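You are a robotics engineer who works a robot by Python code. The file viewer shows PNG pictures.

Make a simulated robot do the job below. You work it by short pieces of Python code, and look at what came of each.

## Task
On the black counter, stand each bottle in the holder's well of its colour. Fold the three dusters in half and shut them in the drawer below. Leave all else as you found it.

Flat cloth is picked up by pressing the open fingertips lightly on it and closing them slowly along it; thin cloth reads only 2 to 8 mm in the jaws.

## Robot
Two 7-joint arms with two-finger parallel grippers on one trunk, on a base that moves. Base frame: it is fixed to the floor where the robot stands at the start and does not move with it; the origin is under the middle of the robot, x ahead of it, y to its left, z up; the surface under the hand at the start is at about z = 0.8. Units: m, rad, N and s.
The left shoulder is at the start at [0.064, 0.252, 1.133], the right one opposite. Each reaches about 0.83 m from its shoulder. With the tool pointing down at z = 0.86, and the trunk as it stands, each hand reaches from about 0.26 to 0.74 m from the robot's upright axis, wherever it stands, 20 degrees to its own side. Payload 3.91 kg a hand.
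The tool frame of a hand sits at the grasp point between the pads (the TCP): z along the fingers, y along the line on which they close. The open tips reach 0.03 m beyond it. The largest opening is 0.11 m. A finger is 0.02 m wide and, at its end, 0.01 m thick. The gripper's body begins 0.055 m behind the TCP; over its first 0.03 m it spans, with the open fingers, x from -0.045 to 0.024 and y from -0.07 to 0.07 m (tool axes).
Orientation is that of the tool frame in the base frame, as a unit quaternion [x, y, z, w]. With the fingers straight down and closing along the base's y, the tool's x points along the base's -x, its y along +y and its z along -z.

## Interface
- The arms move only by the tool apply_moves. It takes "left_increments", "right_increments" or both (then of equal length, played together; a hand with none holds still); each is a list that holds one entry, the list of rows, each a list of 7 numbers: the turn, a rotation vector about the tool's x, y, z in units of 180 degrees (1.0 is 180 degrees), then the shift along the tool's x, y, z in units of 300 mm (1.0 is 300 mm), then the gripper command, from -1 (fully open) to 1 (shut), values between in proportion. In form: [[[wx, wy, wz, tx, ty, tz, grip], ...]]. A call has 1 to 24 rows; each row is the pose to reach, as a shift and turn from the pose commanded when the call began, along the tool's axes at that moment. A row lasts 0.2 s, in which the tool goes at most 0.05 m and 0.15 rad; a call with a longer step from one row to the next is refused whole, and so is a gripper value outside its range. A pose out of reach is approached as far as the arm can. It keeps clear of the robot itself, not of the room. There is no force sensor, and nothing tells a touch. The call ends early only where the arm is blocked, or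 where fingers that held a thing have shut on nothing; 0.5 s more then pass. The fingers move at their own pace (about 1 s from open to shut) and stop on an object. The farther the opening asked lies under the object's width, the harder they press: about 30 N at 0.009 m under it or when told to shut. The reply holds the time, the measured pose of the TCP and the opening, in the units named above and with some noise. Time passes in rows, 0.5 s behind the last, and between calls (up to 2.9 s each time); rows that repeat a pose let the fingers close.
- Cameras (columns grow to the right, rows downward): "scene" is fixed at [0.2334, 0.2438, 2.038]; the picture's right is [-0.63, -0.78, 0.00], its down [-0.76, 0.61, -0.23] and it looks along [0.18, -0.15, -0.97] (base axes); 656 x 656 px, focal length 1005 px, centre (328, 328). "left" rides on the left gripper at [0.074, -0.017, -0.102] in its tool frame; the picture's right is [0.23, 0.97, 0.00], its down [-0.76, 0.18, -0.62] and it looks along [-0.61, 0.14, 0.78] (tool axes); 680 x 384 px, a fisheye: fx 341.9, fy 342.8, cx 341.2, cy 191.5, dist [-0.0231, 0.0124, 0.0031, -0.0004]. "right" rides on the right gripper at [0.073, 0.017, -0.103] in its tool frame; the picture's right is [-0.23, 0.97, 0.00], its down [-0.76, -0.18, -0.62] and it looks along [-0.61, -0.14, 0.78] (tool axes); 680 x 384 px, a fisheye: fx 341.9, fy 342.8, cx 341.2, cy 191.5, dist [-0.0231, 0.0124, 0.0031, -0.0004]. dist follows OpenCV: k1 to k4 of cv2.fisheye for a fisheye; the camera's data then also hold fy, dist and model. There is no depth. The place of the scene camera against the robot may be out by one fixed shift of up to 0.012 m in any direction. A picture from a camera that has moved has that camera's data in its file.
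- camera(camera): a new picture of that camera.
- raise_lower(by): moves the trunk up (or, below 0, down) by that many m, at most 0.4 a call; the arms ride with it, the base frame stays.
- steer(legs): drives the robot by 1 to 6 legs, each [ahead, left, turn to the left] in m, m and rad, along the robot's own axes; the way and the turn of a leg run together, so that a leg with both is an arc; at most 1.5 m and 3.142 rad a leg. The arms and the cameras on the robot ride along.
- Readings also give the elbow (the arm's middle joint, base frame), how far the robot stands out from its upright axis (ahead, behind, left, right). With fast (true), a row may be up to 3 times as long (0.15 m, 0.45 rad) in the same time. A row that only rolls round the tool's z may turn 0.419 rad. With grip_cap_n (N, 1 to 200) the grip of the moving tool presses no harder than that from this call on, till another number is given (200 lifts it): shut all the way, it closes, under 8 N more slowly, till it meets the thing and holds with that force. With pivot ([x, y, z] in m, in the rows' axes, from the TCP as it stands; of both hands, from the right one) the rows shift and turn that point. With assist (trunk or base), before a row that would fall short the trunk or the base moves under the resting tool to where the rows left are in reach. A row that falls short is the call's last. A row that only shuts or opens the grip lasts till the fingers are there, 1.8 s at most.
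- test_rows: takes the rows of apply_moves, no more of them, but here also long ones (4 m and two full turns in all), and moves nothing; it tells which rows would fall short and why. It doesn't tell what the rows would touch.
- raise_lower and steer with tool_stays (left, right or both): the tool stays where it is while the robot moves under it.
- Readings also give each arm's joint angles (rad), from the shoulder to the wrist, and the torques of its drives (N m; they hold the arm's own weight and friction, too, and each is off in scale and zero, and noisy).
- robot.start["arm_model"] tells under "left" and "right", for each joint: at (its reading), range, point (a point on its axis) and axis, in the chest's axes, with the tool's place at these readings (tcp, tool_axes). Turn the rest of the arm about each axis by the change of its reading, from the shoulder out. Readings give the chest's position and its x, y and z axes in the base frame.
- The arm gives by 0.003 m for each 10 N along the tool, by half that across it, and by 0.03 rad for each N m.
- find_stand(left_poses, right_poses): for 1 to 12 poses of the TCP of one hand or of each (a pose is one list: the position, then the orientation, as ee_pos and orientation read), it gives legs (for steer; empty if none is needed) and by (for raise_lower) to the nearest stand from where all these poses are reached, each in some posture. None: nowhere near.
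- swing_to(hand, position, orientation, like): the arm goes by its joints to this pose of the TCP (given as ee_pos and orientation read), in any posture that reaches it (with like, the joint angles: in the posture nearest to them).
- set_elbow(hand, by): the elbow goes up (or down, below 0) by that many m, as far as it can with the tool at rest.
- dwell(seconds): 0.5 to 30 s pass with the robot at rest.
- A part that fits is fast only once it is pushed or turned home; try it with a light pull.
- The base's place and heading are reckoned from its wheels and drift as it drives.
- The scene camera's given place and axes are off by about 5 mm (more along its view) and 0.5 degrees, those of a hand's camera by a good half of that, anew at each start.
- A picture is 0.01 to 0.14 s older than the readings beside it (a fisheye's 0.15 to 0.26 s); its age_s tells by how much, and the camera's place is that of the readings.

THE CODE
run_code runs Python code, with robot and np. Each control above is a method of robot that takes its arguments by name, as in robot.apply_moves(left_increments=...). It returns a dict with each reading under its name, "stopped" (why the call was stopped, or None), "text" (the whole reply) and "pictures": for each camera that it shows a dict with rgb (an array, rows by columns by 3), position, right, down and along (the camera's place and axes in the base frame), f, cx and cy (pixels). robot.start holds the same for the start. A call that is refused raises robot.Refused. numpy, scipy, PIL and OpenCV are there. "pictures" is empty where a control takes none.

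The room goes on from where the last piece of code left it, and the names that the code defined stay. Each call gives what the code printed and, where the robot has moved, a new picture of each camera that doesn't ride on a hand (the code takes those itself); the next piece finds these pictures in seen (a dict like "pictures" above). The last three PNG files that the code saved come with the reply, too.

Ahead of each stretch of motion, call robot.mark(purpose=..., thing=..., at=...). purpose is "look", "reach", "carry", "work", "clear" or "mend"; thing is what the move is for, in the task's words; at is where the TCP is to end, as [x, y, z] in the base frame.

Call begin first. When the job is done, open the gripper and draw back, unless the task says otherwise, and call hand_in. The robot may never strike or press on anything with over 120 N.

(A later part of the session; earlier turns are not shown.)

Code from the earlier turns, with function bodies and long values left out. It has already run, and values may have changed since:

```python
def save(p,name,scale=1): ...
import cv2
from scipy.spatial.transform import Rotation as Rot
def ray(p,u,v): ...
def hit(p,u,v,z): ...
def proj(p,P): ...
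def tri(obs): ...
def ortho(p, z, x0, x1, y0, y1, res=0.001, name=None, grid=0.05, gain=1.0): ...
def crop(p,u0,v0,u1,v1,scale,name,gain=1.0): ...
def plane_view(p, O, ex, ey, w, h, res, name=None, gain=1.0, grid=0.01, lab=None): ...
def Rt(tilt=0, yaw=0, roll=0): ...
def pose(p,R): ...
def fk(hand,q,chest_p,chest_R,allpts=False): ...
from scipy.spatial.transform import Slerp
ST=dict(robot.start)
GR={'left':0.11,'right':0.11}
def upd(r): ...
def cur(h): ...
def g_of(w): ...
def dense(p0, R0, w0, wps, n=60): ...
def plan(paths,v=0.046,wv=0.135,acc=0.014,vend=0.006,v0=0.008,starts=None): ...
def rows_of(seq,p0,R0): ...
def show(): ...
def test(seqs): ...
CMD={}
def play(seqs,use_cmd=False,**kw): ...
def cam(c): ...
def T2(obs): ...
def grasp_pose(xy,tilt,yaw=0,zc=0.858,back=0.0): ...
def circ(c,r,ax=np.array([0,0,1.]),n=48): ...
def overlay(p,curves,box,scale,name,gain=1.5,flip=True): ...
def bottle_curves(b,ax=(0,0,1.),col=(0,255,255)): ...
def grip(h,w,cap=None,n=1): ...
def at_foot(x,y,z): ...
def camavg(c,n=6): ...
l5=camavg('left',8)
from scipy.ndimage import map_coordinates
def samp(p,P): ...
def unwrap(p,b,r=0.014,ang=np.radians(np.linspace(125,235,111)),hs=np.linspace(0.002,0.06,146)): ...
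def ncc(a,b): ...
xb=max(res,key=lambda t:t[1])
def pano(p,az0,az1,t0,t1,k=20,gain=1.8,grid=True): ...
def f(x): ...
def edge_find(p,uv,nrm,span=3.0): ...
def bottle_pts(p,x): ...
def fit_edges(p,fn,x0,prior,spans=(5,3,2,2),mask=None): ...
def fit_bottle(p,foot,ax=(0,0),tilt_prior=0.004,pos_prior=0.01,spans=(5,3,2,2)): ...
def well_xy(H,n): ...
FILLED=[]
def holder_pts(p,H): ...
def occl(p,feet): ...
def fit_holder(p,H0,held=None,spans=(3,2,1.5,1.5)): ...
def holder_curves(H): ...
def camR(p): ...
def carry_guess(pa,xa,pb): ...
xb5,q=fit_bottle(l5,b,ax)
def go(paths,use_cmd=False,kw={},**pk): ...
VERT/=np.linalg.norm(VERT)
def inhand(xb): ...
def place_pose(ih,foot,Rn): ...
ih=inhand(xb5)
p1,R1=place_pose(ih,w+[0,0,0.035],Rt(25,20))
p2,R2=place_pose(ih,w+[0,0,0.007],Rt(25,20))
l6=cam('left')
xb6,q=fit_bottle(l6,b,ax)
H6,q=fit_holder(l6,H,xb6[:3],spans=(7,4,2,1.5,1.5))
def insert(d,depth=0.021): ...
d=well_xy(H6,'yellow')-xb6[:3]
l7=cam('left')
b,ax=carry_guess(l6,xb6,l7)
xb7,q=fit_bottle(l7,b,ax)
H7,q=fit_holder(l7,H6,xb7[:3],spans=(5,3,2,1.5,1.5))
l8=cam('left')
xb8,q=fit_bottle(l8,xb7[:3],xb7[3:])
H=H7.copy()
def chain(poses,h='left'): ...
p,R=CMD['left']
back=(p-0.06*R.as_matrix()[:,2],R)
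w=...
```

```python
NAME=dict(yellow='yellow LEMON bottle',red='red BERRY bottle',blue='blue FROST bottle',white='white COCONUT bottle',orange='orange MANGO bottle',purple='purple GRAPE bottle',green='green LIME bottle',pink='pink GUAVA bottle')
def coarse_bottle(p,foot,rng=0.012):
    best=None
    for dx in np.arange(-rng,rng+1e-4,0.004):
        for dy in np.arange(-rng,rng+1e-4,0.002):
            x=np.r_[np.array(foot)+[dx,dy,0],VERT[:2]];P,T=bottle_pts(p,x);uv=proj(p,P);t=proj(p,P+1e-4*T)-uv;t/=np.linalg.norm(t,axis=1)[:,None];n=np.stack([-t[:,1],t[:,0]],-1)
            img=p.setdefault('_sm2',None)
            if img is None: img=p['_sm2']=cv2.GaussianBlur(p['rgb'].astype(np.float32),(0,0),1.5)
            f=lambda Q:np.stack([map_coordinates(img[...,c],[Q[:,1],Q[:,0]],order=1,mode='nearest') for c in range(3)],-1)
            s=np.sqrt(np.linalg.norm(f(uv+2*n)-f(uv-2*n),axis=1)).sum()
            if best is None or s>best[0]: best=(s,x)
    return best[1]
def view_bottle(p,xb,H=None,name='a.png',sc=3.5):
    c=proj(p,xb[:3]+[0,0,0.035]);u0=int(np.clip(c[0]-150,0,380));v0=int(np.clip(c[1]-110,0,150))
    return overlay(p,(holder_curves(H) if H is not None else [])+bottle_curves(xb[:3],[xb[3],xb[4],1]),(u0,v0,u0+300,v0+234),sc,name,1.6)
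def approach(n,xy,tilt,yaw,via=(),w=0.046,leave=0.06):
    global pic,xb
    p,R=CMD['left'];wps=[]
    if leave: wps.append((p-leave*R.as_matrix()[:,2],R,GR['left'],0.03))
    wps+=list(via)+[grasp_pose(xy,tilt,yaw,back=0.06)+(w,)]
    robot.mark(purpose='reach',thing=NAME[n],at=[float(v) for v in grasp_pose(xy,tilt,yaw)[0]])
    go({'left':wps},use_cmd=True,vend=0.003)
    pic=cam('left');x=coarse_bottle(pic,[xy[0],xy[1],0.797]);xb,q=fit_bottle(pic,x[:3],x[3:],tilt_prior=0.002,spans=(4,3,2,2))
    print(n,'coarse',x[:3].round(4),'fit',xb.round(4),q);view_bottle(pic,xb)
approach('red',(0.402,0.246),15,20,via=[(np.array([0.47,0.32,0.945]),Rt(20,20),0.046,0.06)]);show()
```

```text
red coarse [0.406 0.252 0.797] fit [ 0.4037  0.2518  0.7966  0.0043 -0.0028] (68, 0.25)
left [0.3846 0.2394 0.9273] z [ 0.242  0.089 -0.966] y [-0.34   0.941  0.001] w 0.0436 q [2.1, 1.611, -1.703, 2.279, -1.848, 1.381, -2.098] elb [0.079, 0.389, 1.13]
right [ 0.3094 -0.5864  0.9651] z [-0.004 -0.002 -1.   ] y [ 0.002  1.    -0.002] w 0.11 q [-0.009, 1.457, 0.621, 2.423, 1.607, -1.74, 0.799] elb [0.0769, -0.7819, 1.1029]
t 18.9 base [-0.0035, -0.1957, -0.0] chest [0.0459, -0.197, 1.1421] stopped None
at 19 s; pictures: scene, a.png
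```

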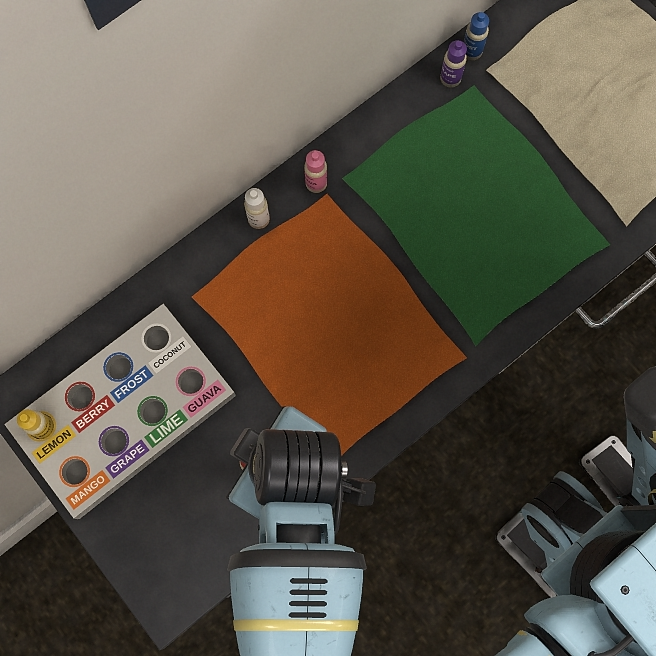

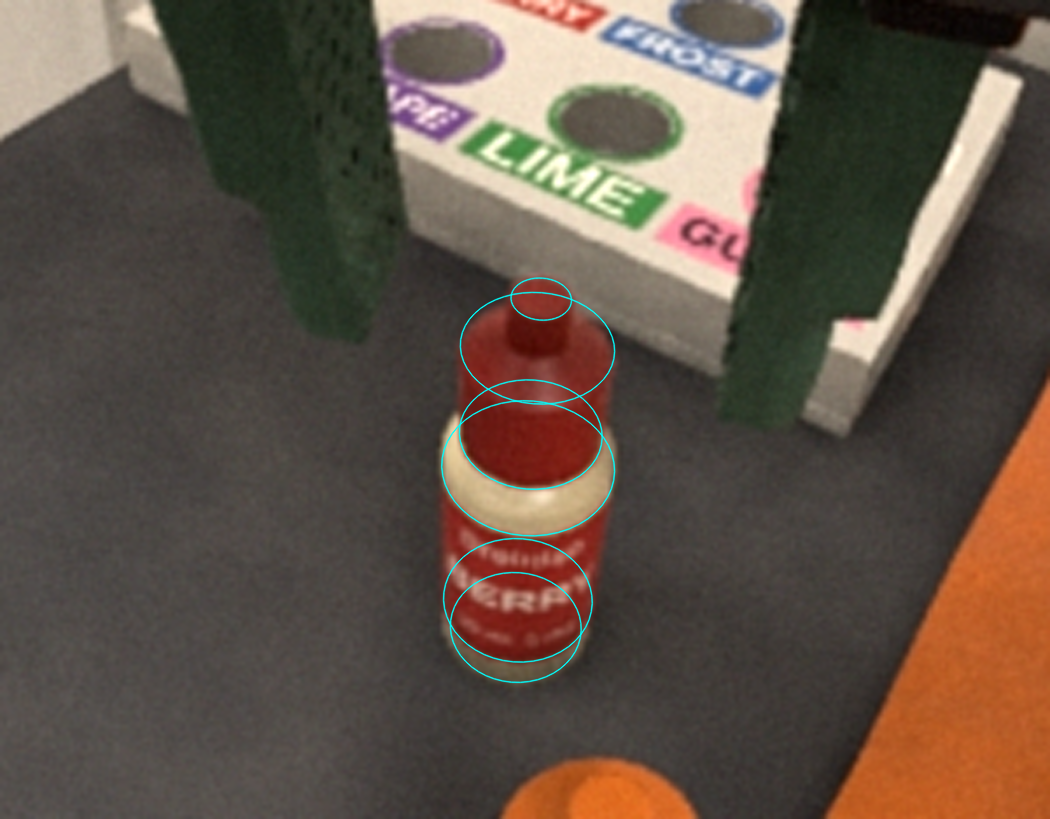

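```python
def take(n,tilt,yaw):
    global pic,xb,ih
    p,R=grasp_pose(xb[:2],tilt,yaw,zc=0.797+0.059)
    p0,R0=CMD['left'];z=R.as_matrix()[:,2]
    go({'left':[(p-0.035*z,R,GR['left'],0.015),(p,R,GR['left'])]},use_cmd=True)
    grip('left',0.0,cap=14)
    pic=cam('left');xb,q=fit_bottle(pic,xb[:3],xb[3:],tilt_prior=0.01,pos_prior=0.004);ih=inhand(xb)
    print(n,'w',ST['left_grip_width'],'fit',xb.round(4),q,'in hand',ih[0].round(4),ih[1].round(3))
    assert 0.024<ST['left_grip_width']<0.030 and q[0]>45
def carry(n,tilt,yaw,via,lift=0.05):
    # via: (foot position, yaw, blend)
    global pic,xb,Hn,d
    w=well_xy(H,n);p,R=CMD['left']
    wps=[(p+[0,0,lift],R,0,0.03)]+[place_pose(ih,f,Rt(tilt,y))+(0,b) for f,y,b in via]
    wps+=[place_pose(ih,w+[0,0,0.008],Rt(tilt,yaw))+(0,)]
    robot.mark(purpose='carry',thing=NAME[n],at=[float(v) for v in wps[-1][0]-[0,0,0.0285]])
    go({'left':wps},use_cmd=True,vend=0.003)
    p2=cam('left');b,ax=carry_guess(pic,xb,p2);xb,q=fit_bottle(p2,b,ax,tilt_prior=0.01,pos_prior=0.003);pic=p2
    print('pred',b.round(4),ax.round(4),'fit',xb.round(4),q)
    Hn,q=fit_holder(pic,H,xb[:3],spans=(9,6,4,2,1.5,1.5));d=well_xy(Hn,n)-xb[:3]
    print('holder',Hn.round(4),q,'well-foot',d.round(4));view_bottle(pic,xb,Hn)
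take('red',15,20)
w=well_xy(H,'red')
carry('red',15,15,[(w+[-0.03,-0.015,0.04],15,0.03),(w+[0,0,0.032],15,0.015)],lift=0.06);show()
```

```text
red w 0.0268 fit [ 0.4041  0.2526  0.7971  0.0023 -0.009 ] (66, 0.24) in hand [0.0148 0.0011 0.0697] [-0.257 -0.006 -0.966]
pred [0.6007 0.3653 0.8325] [ 0.0046 -0.0069] fit [ 0.601   0.3654  0.8319  0.0057 -0.0054] (67, 0.27)
holder [ 0.6002  0.4225  0.8237 -0.0025] (151, 0.22) well-foot [-0.0009 -0.001  -0.0083]
left [0.5978 0.3631 0.9036] z [ 0.245  0.07  -0.967] y [-0.26   0.965  0.004] w 0.0268 q [1.998, 1.084, -1.649, 1.136, -1.627, 1.21, -2.808] elb [0.2449, 0.3347, 1.122]
right [ 0.3094 -0.5864  0.9652] z [-0.004 -0.002 -1.   ] y [ 0.002  1.    -0.002] w 0.11 q [-0.009, 1.457, 0.62, 2.423, 1.607, -1.738, 0.799] elb [0.0769, -0.7819, 1.1029]
t 24.4 base [-0.0035, -0.1957, -0.0] chest [0.0458, -0.197, 1.1423] stopped None
at 24 s; pictures: scene, a.png
```

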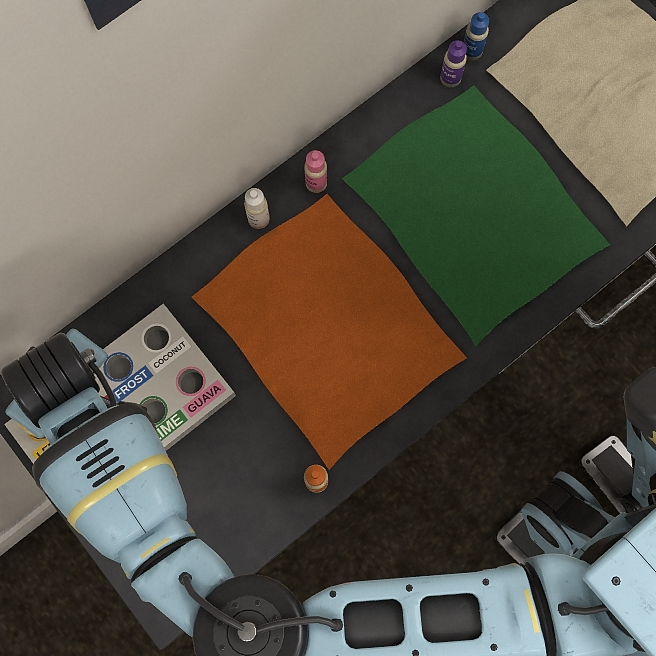

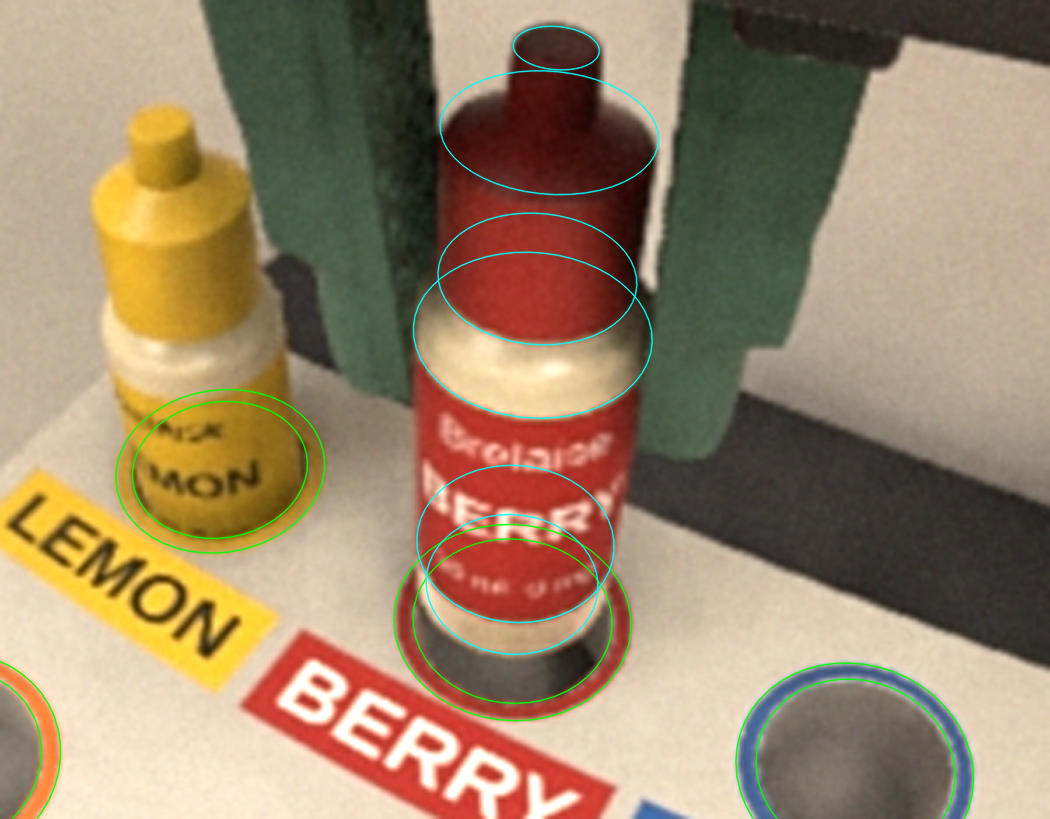

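```python
def seat(n,w=0.041):
    global pic,xb,H
    insert(d,depth=0.0208)
    p2=cam('left');b,ax=carry_guess(pic,xb,p2);x2,q=fit_bottle(p2,b,ax,tilt_prior=0.01,pos_prior=0.003)
    H2,q2=fit_holder(p2,Hn,x2[:3],spans=(4,3,2,1.5));e=well_xy(H2,n)-x2[:3]
    print(n,'slip',(x2[:3]-b).round(4),'tilt',x2[3:].round(3),q,'well-foot',e.round(4),q2,'arm err',(cur('left')[0]-CMD['left'][0]).round(4))
    view_bottle(p2,x2,H2,'b.png',2.5)
    assert e[2]>0.017 and np.hypot(*e[:2])<0.003
    p,R=CMD['left'];robot.mark(purpose='clear',thing=NAME[n],at=[float(v) for v in p-0.06*R.as_matrix()[:,2]])
    grip('left',w);FILLED.append(n);H=Hn.copy()
seat('red')
approach('orange',(0.342,0.204),8,20,via=[(np.array([0.46,0.28,0.945]),Rt(12,18),0.046,0.06)]);show()
```

```text
red slip [ 0.0009 -0.0005  0.0011] tilt [-0.02  -0.005] (66, 0.43) well-foot [-0.0012  0.0005  0.0182] (182, 0.34) arm err [ 0.0007 -0.0001  0.0003]
orange coarse [0.342 0.204 0.797] fit [ 0.343   0.2034  0.797   0.0038 -0.0041] (69, 0.12)
left [0.3324 0.2004 0.9297] z [ 0.133  0.052 -0.99 ] y [-0.34   0.94   0.003] w 0.0468 q [2.011, 1.635, -1.597, 2.433, -1.747, 1.473, -1.99] elb [0.0711, 0.389, 1.1321]
right [ 0.3093 -0.5864  0.9651] z [-0.004 -0.002 -1.   ] y [ 0.002  1.    -0.002] w 0.11 q [-0.007, 1.456, 0.621, 2.423, 1.607, -1.74, 0.799] elb [0.0769, -0.7819, 1.1029]
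t 29.1 base [-0.0035, -0.1957, -0.0] chest [0.0459, -0.197, 1.142] stopped None
at 29 s; pictures: scene, b.png, a.png
```

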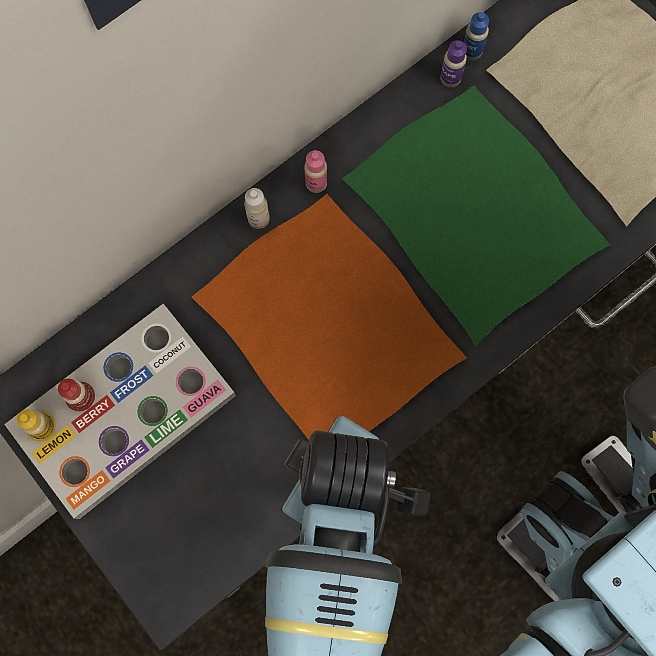

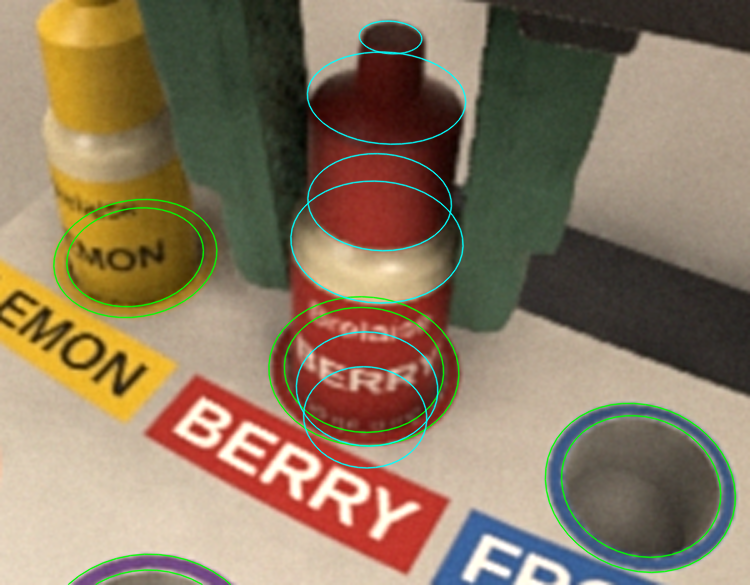

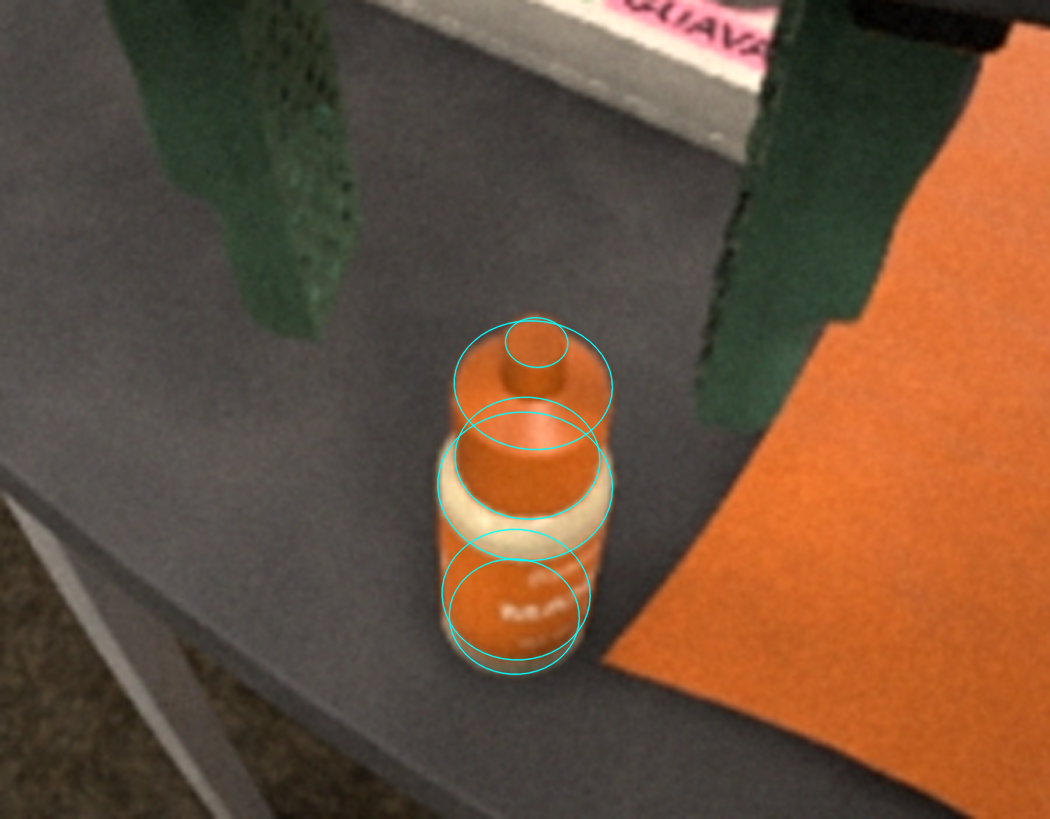

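```python
take('orange',8,20)
w=well_xy(H,'orange')
carry('orange',8,20,[(w+[-0.03,-0.03,0.04],20,0.03),(w+[0,0,0.032],20,0.015)],lift=0.06);show()
```

```text
orange w 0.0268 fit [ 3.441e-01  2.046e-01  7.968e-01  6.000e-04 -6.400e-03] (70, 0.21) in hand [0.0067 0.0009 0.0709] [-0.137 -0.004 -0.991]
pred [0.5309 0.4225 0.8315] [ 0.0015 -0.0019] fit [ 5.312e-01  4.227e-01  8.306e-01  4.600e-03 -2.000e-04] (70, 0.31)
holder [ 0.5997  0.422   0.8182 -0.0013] (216, 0.23) well-foot [-0.0015 -0.0006 -0.0125]
left [0.5286 0.421  0.903 ] z [ 0.128  0.046 -0.991] y [-0.338  0.941  0.001] w 0.0268 q [1.932, 1.23, -1.541, 1.157, -1.611, 1.354, -2.868] elb [0.2011, 0.3591, 1.118]
right [ 0.3094 -0.5863  0.9652] z [-0.004 -0.002 -1.   ] y [ 0.002  1.    -0.002] w 0.11 q [-0.007, 1.456, 0.621, 2.423, 1.609, -1.74, 0.799] elb [0.0769, -0.7819, 1.1029]
t 34.6 base [-0.0035, -0.1957, -0.0] chest [0.046, -0.1969, 1.1417] stopped None
at 35 s; pictures: scene, a.png
```

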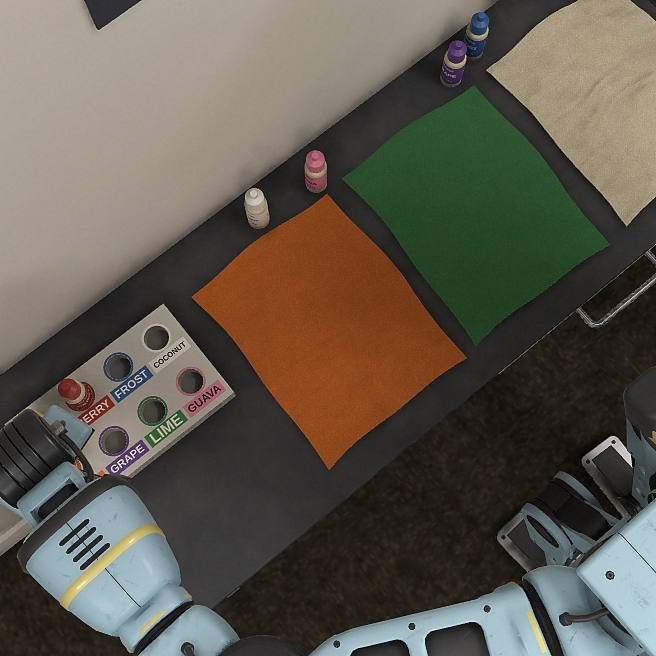

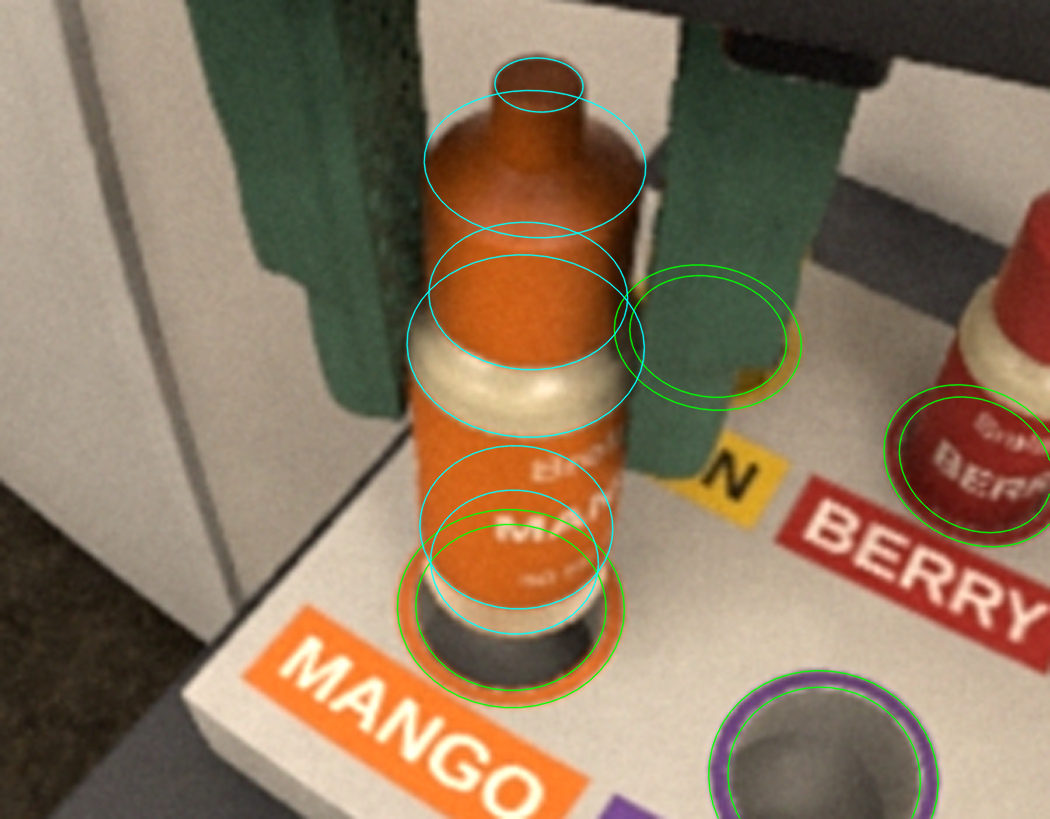

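```python
np.set_printoptions(suppress=True,linewidth=160)
def remeasure(n):
    global pic,xb,Hn,d
    p2=cam('left');print('age',pic['age_s'],p2['age_s'],p2['position']-pic['position'])
    b,ax=carry_guess(pic,xb,p2);xb,q=fit_bottle(p2,b,ax,tilt_prior=0.01,pos_prior=0.003);pic=p2
    Hn,q2=fit_holder(pic,Hn,xb[:3],spans=(9,6,4,2,1.5,1.5));d=well_xy(Hn,n)-xb[:3]
    print(xb.round(4),q,'holder',Hn.round(4),q2,'well-foot',d.round(4))
remeasure('orange')
```

```text
age 0.191 0.191 [0. 0. 0.]
[0.5311 0.4226 0.8307 0.0046 0.0006] (72, 0.32) holder [ 0.5997  0.422   0.8182 -0.0013] (214, 0.24) well-foot [-0.0014 -0.0005 -0.0126]
at 35 s; pictures: none, as the robot has not moved
```

```python
upd(robot.dwell(seconds=0.5));show()
remeasure('orange');view_bottle(pic,xb,Hn);
```

```text
left [0.5285 0.4208 0.9031] z [ 0.128  0.046 -0.991] y [-0.338  0.941  0.001] w 0.0268 q [1.932, 1.23, -1.541, 1.157, -1.611, 1.354, -2.866] elb [0.2011, 0.3591, 1.118]
right [ 0.3094 -0.5864  0.9651] z [-0.004 -0.002 -1.   ] y [ 0.004  1.    -0.002] w 0.11 q [-0.007, 1.456, 0.621, 2.423, 1.609, -1.74, 0.799] elb [0.0769, -0.7819, 1.1029]
t 35.1 base [-0.0035, -0.1957, -0.0] chest [0.046, -0.197, 1.1417] stopped None
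age 0.191 0.201 [-0.0001 -0.0003  0.0002]
[ 0.5309  0.4223  0.8311  0.0035 -0.0001] (72, 0.28) holder [ 0.5996  0.4218  0.8217 -0.0014] (218, 0.24) well-foot [-0.0013 -0.0004 -0.0094]
at 35 s; pictures: scene, a.png
```

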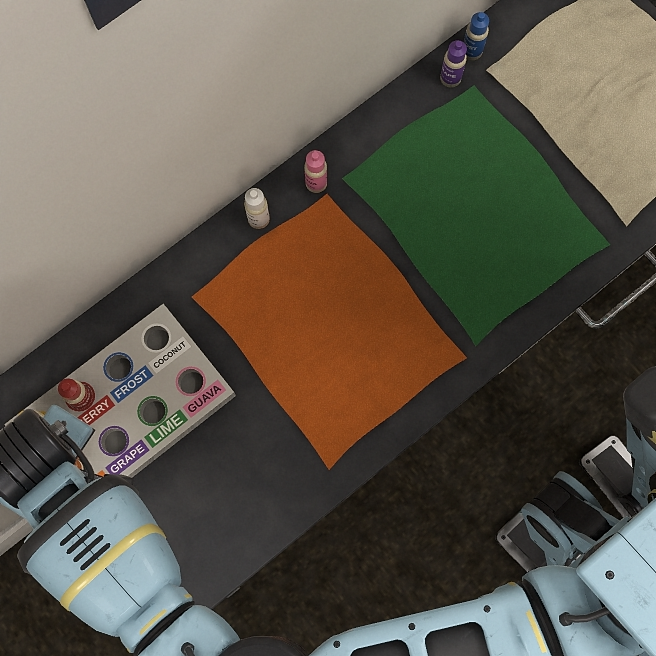

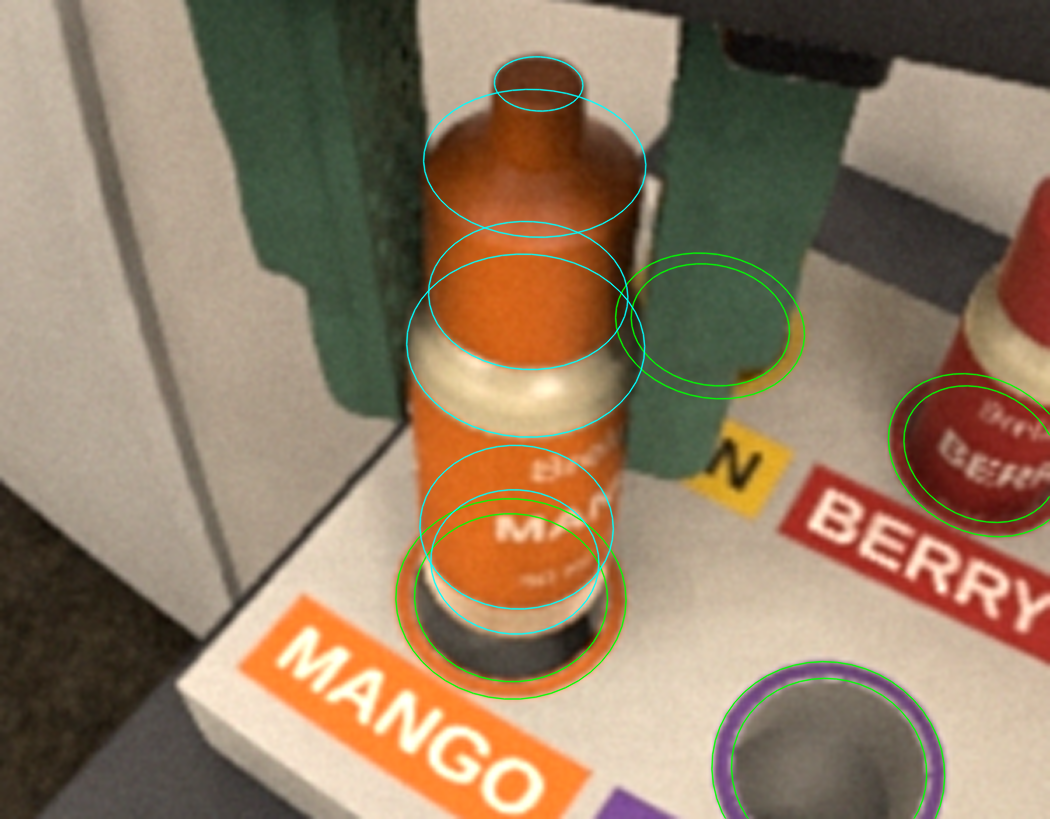

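```python
_plan0=plan
def plan(paths,soft=True,**k):
    out=_plan0(paths,**k)
    if soft:
        for h,s in out.items():
            if len(s)>=2:
                (pa,Ra,wa),(pb,Rb,wb)=s[-2],s[-1]
                s.insert(-1,(pa+0.88*(pb-pa),Slerp([0,1],Rot.from_quat([Ra.as_quat(),Rb.as_quat()]))(0.88),wb))
    return out
def bottle_pts_top(p,x):
    P,T=bottle_pts(p,x);m=(P[:,2]-x[2])>0.027;m0=getattr(bottle_pts_top,'m',None)
    if m0 is None: bottle_pts_top.m=m0=m
    return P[m0],T[m0]
def seat(n,w=0.041):
    global pic,xb,H
    dd=d.copy();insert(dd,depth=0.0208)
    p2=cam('left');b,ax=carry_guess(pic,xb,p2);x2,q=fit_edges(p2,bottle_pts_top,list(b)+list(ax),[0.003]*3+[0.005]*2)
    H2,q2=fit_holder(p2,Hn,x2[:3],spans=(4,3,2,1.5));e=well_xy(H2,n)-x2[:3]
    print(n,'slip',(x2[:3]-b).round(4),'tilt',x2[3:].round(3),q,'well-foot',e.round(4),q2,'arm err',(cur('left')[0]-CMD['left'][0]).round(4))
    view_bottle(p2,x2,H2,'b.png',2.5)
    assert e[2]>0.017 and np.hypot(*e[:2])<0.003
    p,R=CMD['left'];robot.mark(purpose='clear',thing=NAME[n],at=[float(v) for v in p-0.06*R.as_matrix()[:,2]])
    grip('left',w);FILLED.append(n);H=Hn.copy();H[2]=0.8232
seat('orange')
approach('purple',(0.6476,-0.277),25,0,via=[(np.array([0.52,0.30,0.95]),Rt(11,17),0.041,0.05),(np.array([0.575,-0.20,0.945]),Rt(23,2),0.041,0.07)],w=0.041,leave=0.07);show()
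```

```text
orange slip [-0.0007  0.0002  0.0001] tilt [ 0.012 -0.004] (50, 0.3) well-foot [ 0.0005 -0.0002  0.0186] (224, 0.28) arm err [ 0.0011 -0.0002  0.0015]
purple coarse [ 0.6436 -0.277   0.797 ] fit [ 0.6464 -0.2769  0.7956  0.0028 -0.0035] (67, 0.18)
left [ 0.6164 -0.2778  0.9222] z [ 0.422  0.    -0.907] y [0. 1. 0.] w 0.0408 q [1.984, -0.094, -1.602, 1.082, -2.021, 1.361, -1.911] elb [0.391, -0.0061, 1.112]
right [ 0.3093 -0.5864  0.9651] z [-0.004 -0.002 -1.   ] y [ 0.002  1.    -0.002] w 0.11 q [-0.007, 1.457, 0.621, 2.423, 1.609, -1.74, 0.799] elb [0.0769, -0.7819, 1.1029]
t 41.6 base [-0.0035, -0.1957, -0.0] chest [0.0459, -0.197, 1.1417] stopped None
at 42 s; pictures: scene, b.png, a.png
```

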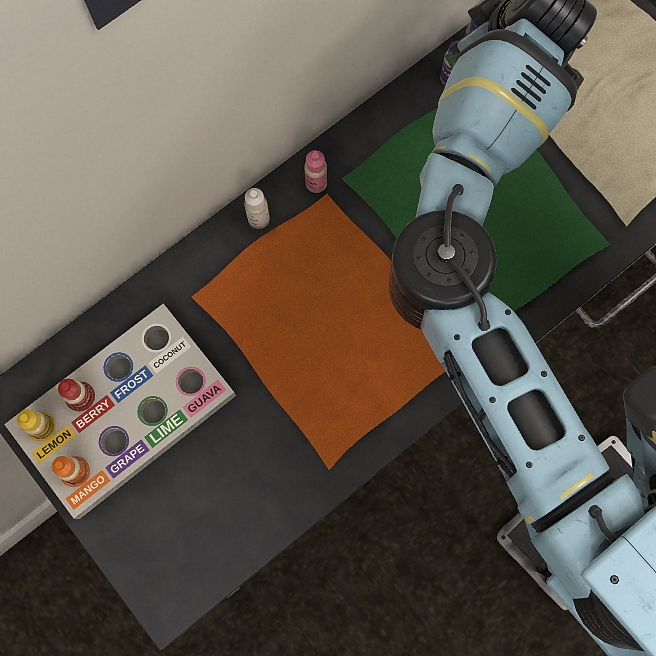

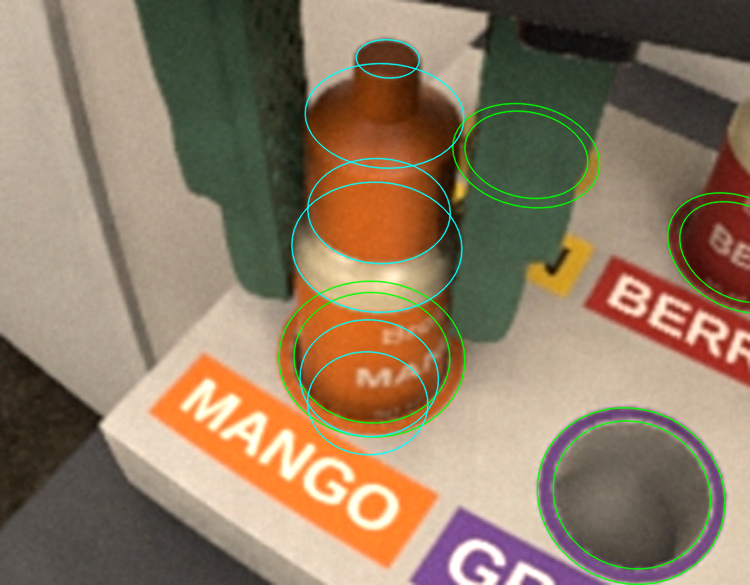

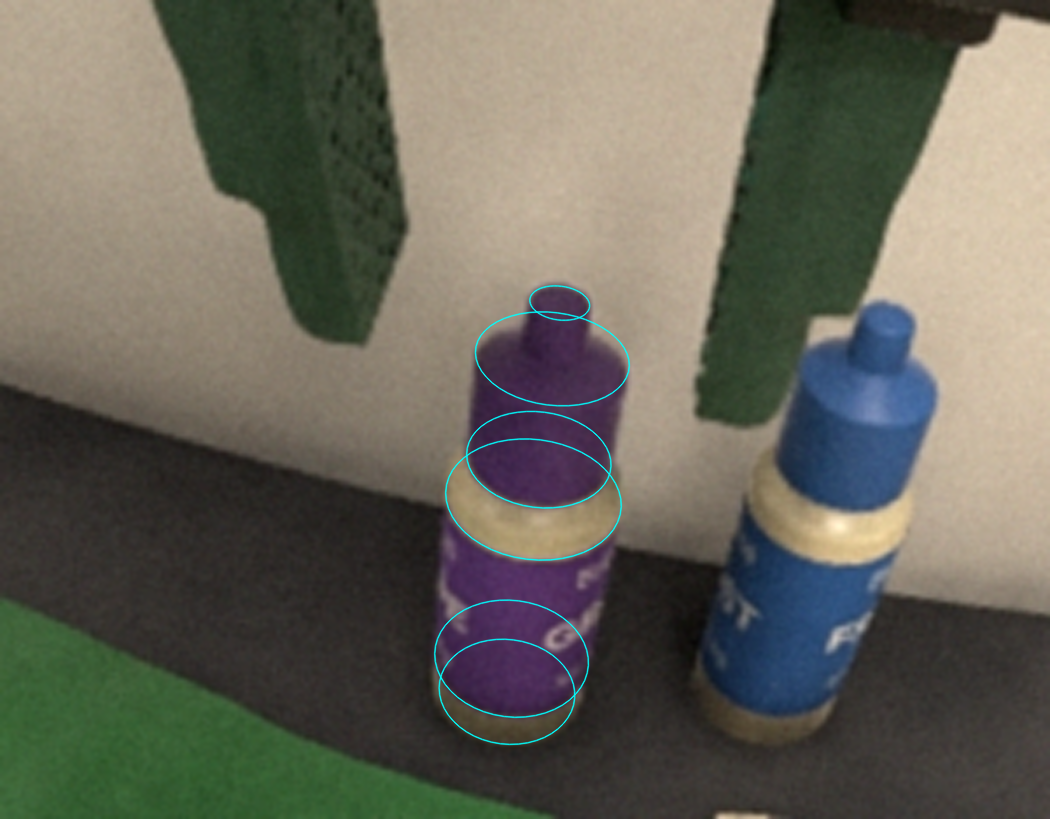

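```python
show();print(FILLED,H,xb,CMD['left'][0],GR)
pp=cam('left');print(pp['position']-pic['position'])
xblue,q=fit_bottle(pp,[0.659,-0.3255,0.796],VERT[:2],tilt_prior=0.002);print('blue',xblue.round(4),q)
x=coarse_bottle(pp,[0.648,-0.493,0.796]);xlime,q=fit_bottle(pp,x[:3],VERT[:2],tilt_prior=0.002,pos_prior=0.004);print('lime',xlime.round(4),q)
overlay(pp,bottle_curves(xblue[:3])+bottle_curves(xlime[:3])+bottle_curves(xb[:3]),(0,0,420,230),3,'a.png',1.7);
```

```text
left [ 0.6164 -0.2778  0.9222] z [ 0.422  0.    -0.907] y [0. 1. 0.] w 0.0408 q [1.984, -0.094, -1.602, 1.082, -2.021, 1.361, -1.911] elb [0.391, -0.0061, 1.112]
right [ 0.3093 -0.5864  0.9651] z [-0.004 -0.002 -1.   ] y [ 0.002  1.    -0.002] w 0.11 q [-0.007, 1.457, 0.621, 2.423, 1.609, -1.74, 0.799] elb [0.0769, -0.7819, 1.1029]
t 41.6 base [-0.0035, -0.1957, -0.0] chest [0.0459, -0.197, 1.1417] stopped None
['yellow', 'red', 'orange'] [ 0.59959569  0.42181238  0.8232     -0.00140878] [ 0.64644352 -0.27694388  0.79564501  0.00278243 -0.00351038] [ 0.61717149 -0.277       0.92325416] {'left': 0.041, 'right': 0.11}
[0. 0. 0.]
blue [ 0.659  -0.3256  0.7949  0.0035 -0.004 ] (69, 0.2)
lime [ 0.6526 -0.5004  0.7934  0.0056 -0.002 ] (73, 0.16)
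at 42 s; pictures: a.png
```

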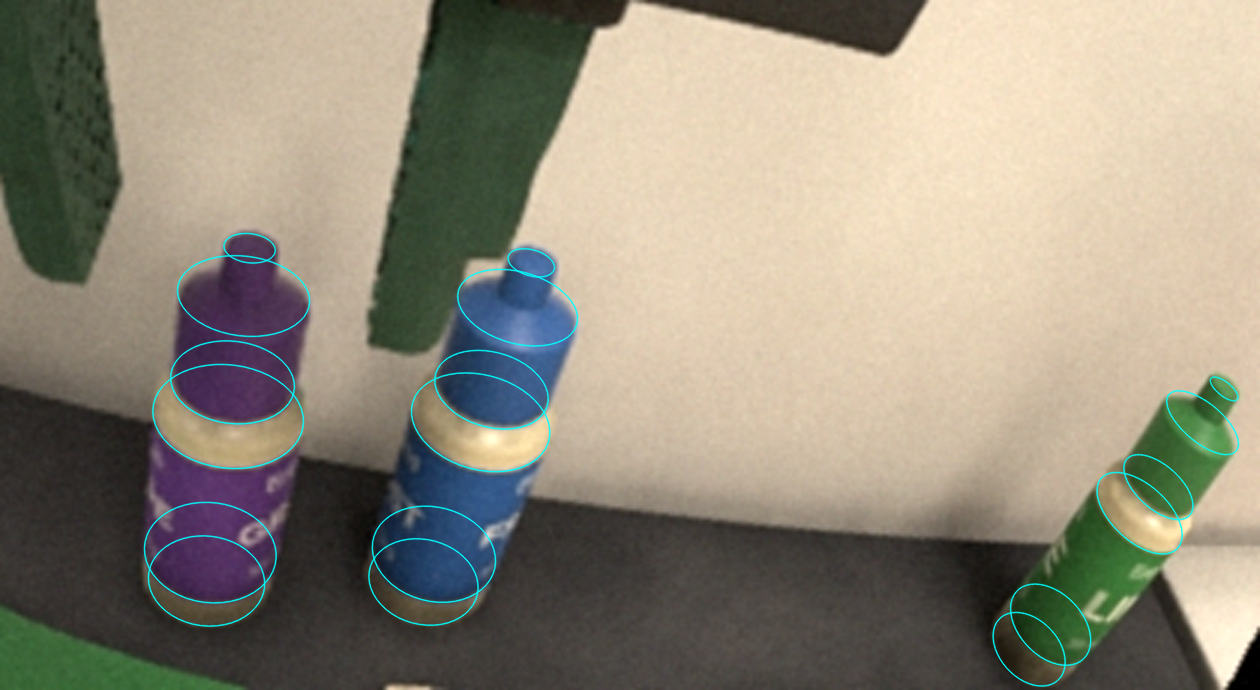

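```python
_ins0=insert
def insert(d,depth=0.0203): return _ins0(d,0.0203)
take('purple',25,0)
w=well_xy(H,'purple')
carry('purple',25,17,[([0.575,-0.19,0.865],2,0.06),(w+[0,-0.08,0.04],15,0.05),(w+[0,0,0.032],17,0.015)],lift=0.05);show()
```

```text
purple w 0.0272 fit [ 0.6466 -0.2761  0.797   0.0004 -0.0195] (68, 0.21) in hand [0.0241 0.0012 0.0651] [-0.422 -0.017 -0.906]
pred [0.5304 0.3633 0.8314] [ 0.0034 -0.005 ] fit [0.5308 0.3632 0.8307 0.0074 0.0024] (65, 0.27)
holder [ 0.6022  0.4235  0.8225 -0.0059] (178, 0.29) well-foot [ 0.001   0.0027 -0.0082]
left [0.5252 0.3611 0.9007] z [ 0.406  0.11  -0.907] y [-0.291  0.957 -0.014] w 0.0272 q [1.951, 1.408, -1.641, 1.634, -1.831, 1.035, -2.536] elb [0.1462, 0.379, 1.1229]
right [ 0.3093 -0.5863  0.9651] z [-0.004 -0.002 -1.   ] y [ 0.002  1.    -0.002] w 0.11 q [-0.007, 1.456, 0.621, 2.423, 1.607, -1.74, 0.799] elb [0.0769, -0.7819, 1.1029]
t 48.5 base [-0.0035, -0.1957, -0.0] chest [0.0459, -0.197, 1.142] stopped None
at 49 s; pictures: scene, a.png
```

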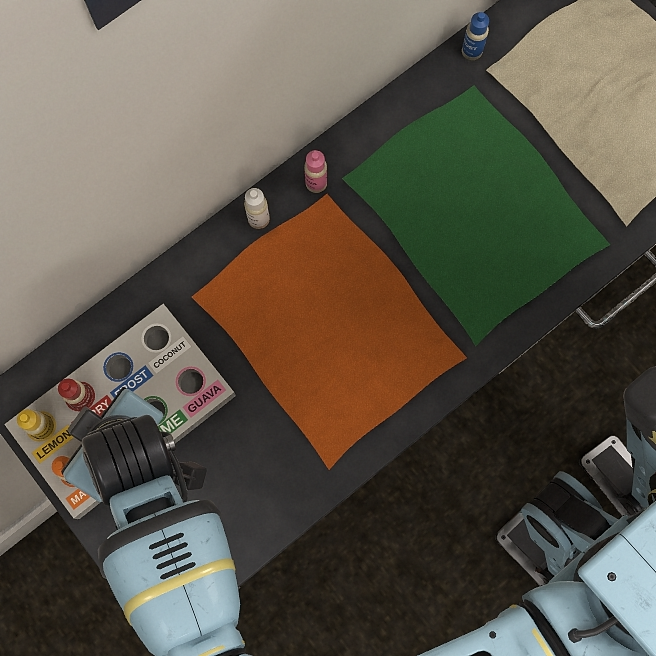

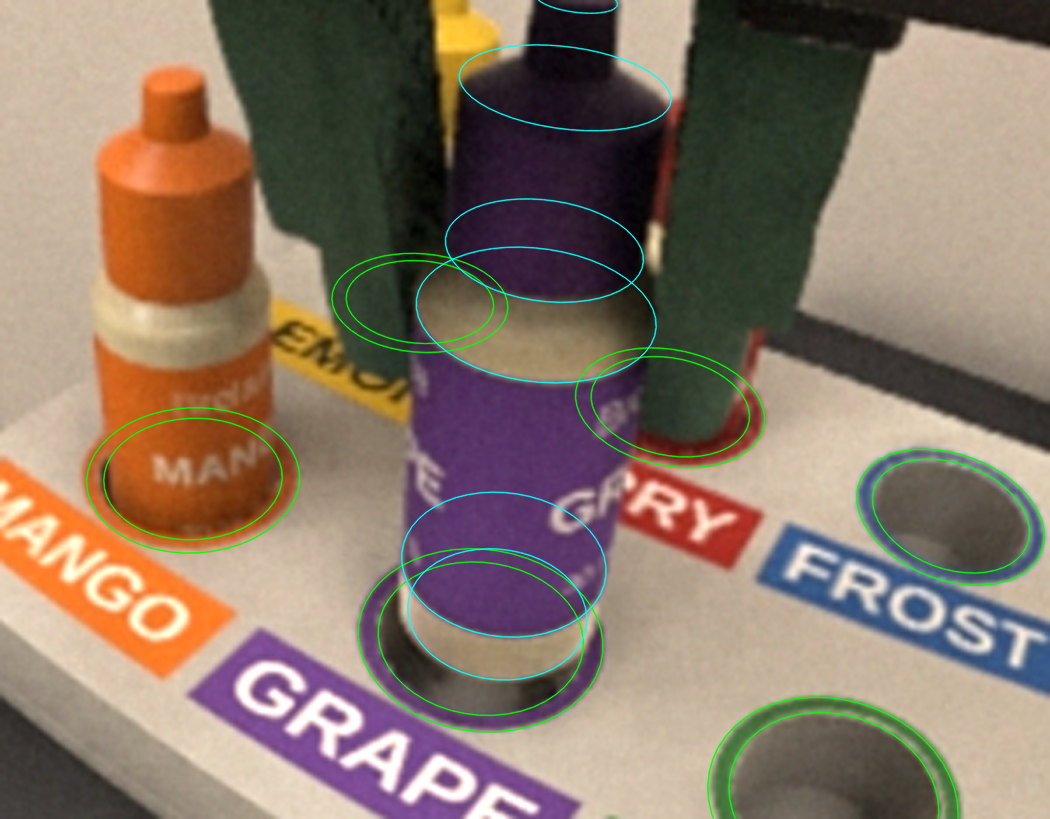

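```python
seat('purple')
approach('blue',(0.659,-0.3256),30,-8,via=[(np.array([0.50,0.24,0.95]),Rt(26,13),0.041,0.05),(np.array([0.575,-0.25,0.945]),Rt(29,-6),0.046,0.07)],w=0.046,leave=0.075);show()
```

```text
purple slip [-0.0007 -0.0001  0.0004] tilt [ 0.009 -0.001] (46, 0.38) well-foot [ 0.0013 -0.0007  0.0182] (199, 0.37) arm err [ 0.0006 -0.0004  0.0014]
blue coarse [ 0.659  -0.3256  0.797 ] fit [ 0.6595 -0.3253  0.7949  0.0037 -0.0041] (71, 0.21)
left [ 0.6229 -0.3214  0.9188] z [ 0.491 -0.069 -0.868] y [ 0.137  0.991 -0.001] w 0.0468 q [1.963, -0.192, -1.607, 0.981, -2.093, 1.258, -2.014] elb [0.3829, -0.037, 1.1051]
right [ 0.3093 -0.5864  0.9651] z [-0.004 -0.002 -1.   ] y [ 0.002  1.    -0.002] w 0.11 q [-0.007, 1.456, 0.623, 2.423, 1.611, -1.742, 0.799] elb [0.0769, -0.7819, 1.1029]
t 55.1 base [-0.0035, -0.1957, -0.0] chest [0.0461, -0.1972, 1.1411] stopped None
at 55 s; pictures: scene, b.png, a.png
```

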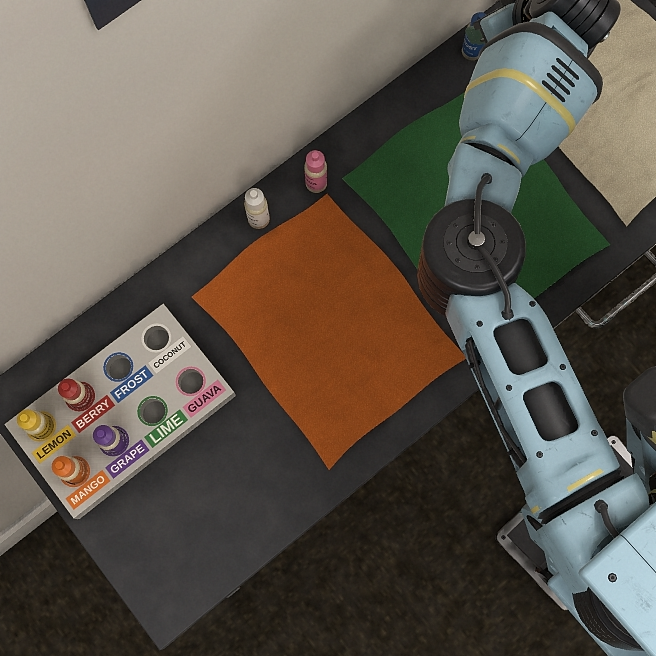

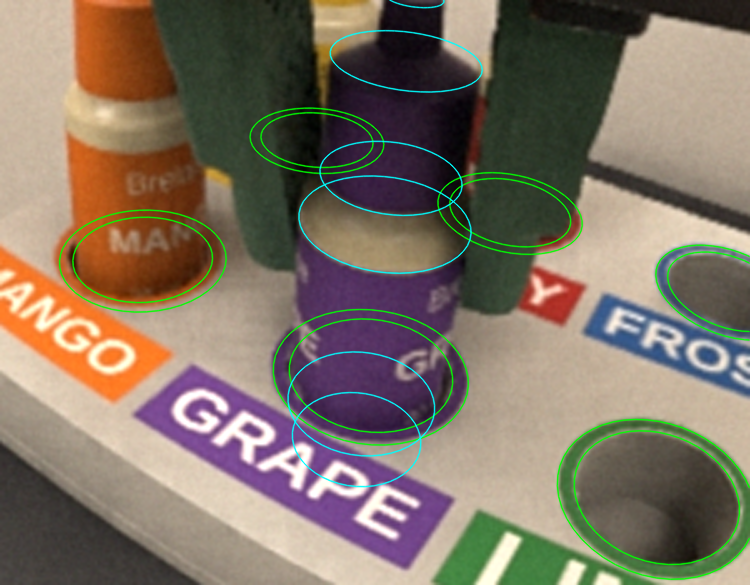

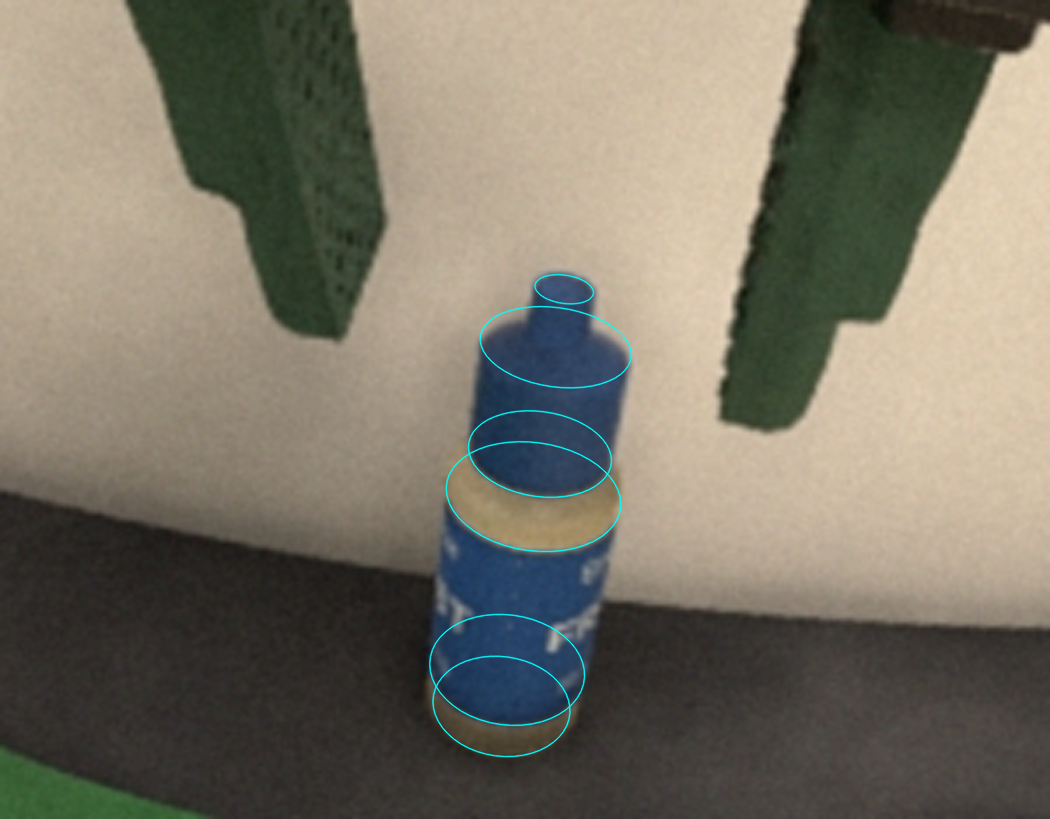

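```python
take('blue',30,-8)
w=well_xy(H,'blue')
carry('blue',30,14,[([0.58,-0.22,0.865],-5,0.06),([0.58,0.12,0.865],8,0.06),(w+[0,0,0.034],14,0.02)],lift=0.045);show()
```

```text
blue w 0.0268 fit [ 0.6586 -0.3241  0.7965 -0.0012 -0.0207] (69, 0.23) in hand [0.0295 0.0018 0.0658] [-0.499 -0.02  -0.866]
pred [0.5994 0.3071 0.8346] [ 0.0045 -0.004 ] fit [ 0.5994  0.3071  0.8347  0.0029 -0.0031] (71, 0.25)
holder [ 0.6014  0.4232  0.8244 -0.008 ] (110, 0.25) well-foot [ 0.0011  0.0001 -0.0103]
left [0.5928 0.3049 0.9061] z [ 0.484  0.104 -0.869] y [-0.238  0.971 -0.016] w 0.0268 q [1.918, 1.22, -1.59, 1.557, -1.927, 1.002, -2.447] elb [0.2039, 0.357, 1.1149]
right [ 0.3093 -0.5863  0.9651] z [-0.004 -0.002 -1.   ] y [ 0.004  1.    -0.002] w 0.11 q [-0.009, 1.457, 0.62, 2.423, 1.606, -1.738, 0.798] elb [0.0771, -0.7819, 1.1039]
t 62.6 base [-0.0035, -0.1957, -0.0] chest [0.0457, -0.1971, 1.1424] stopped None
at 63 s; pictures: scene, a.png
```

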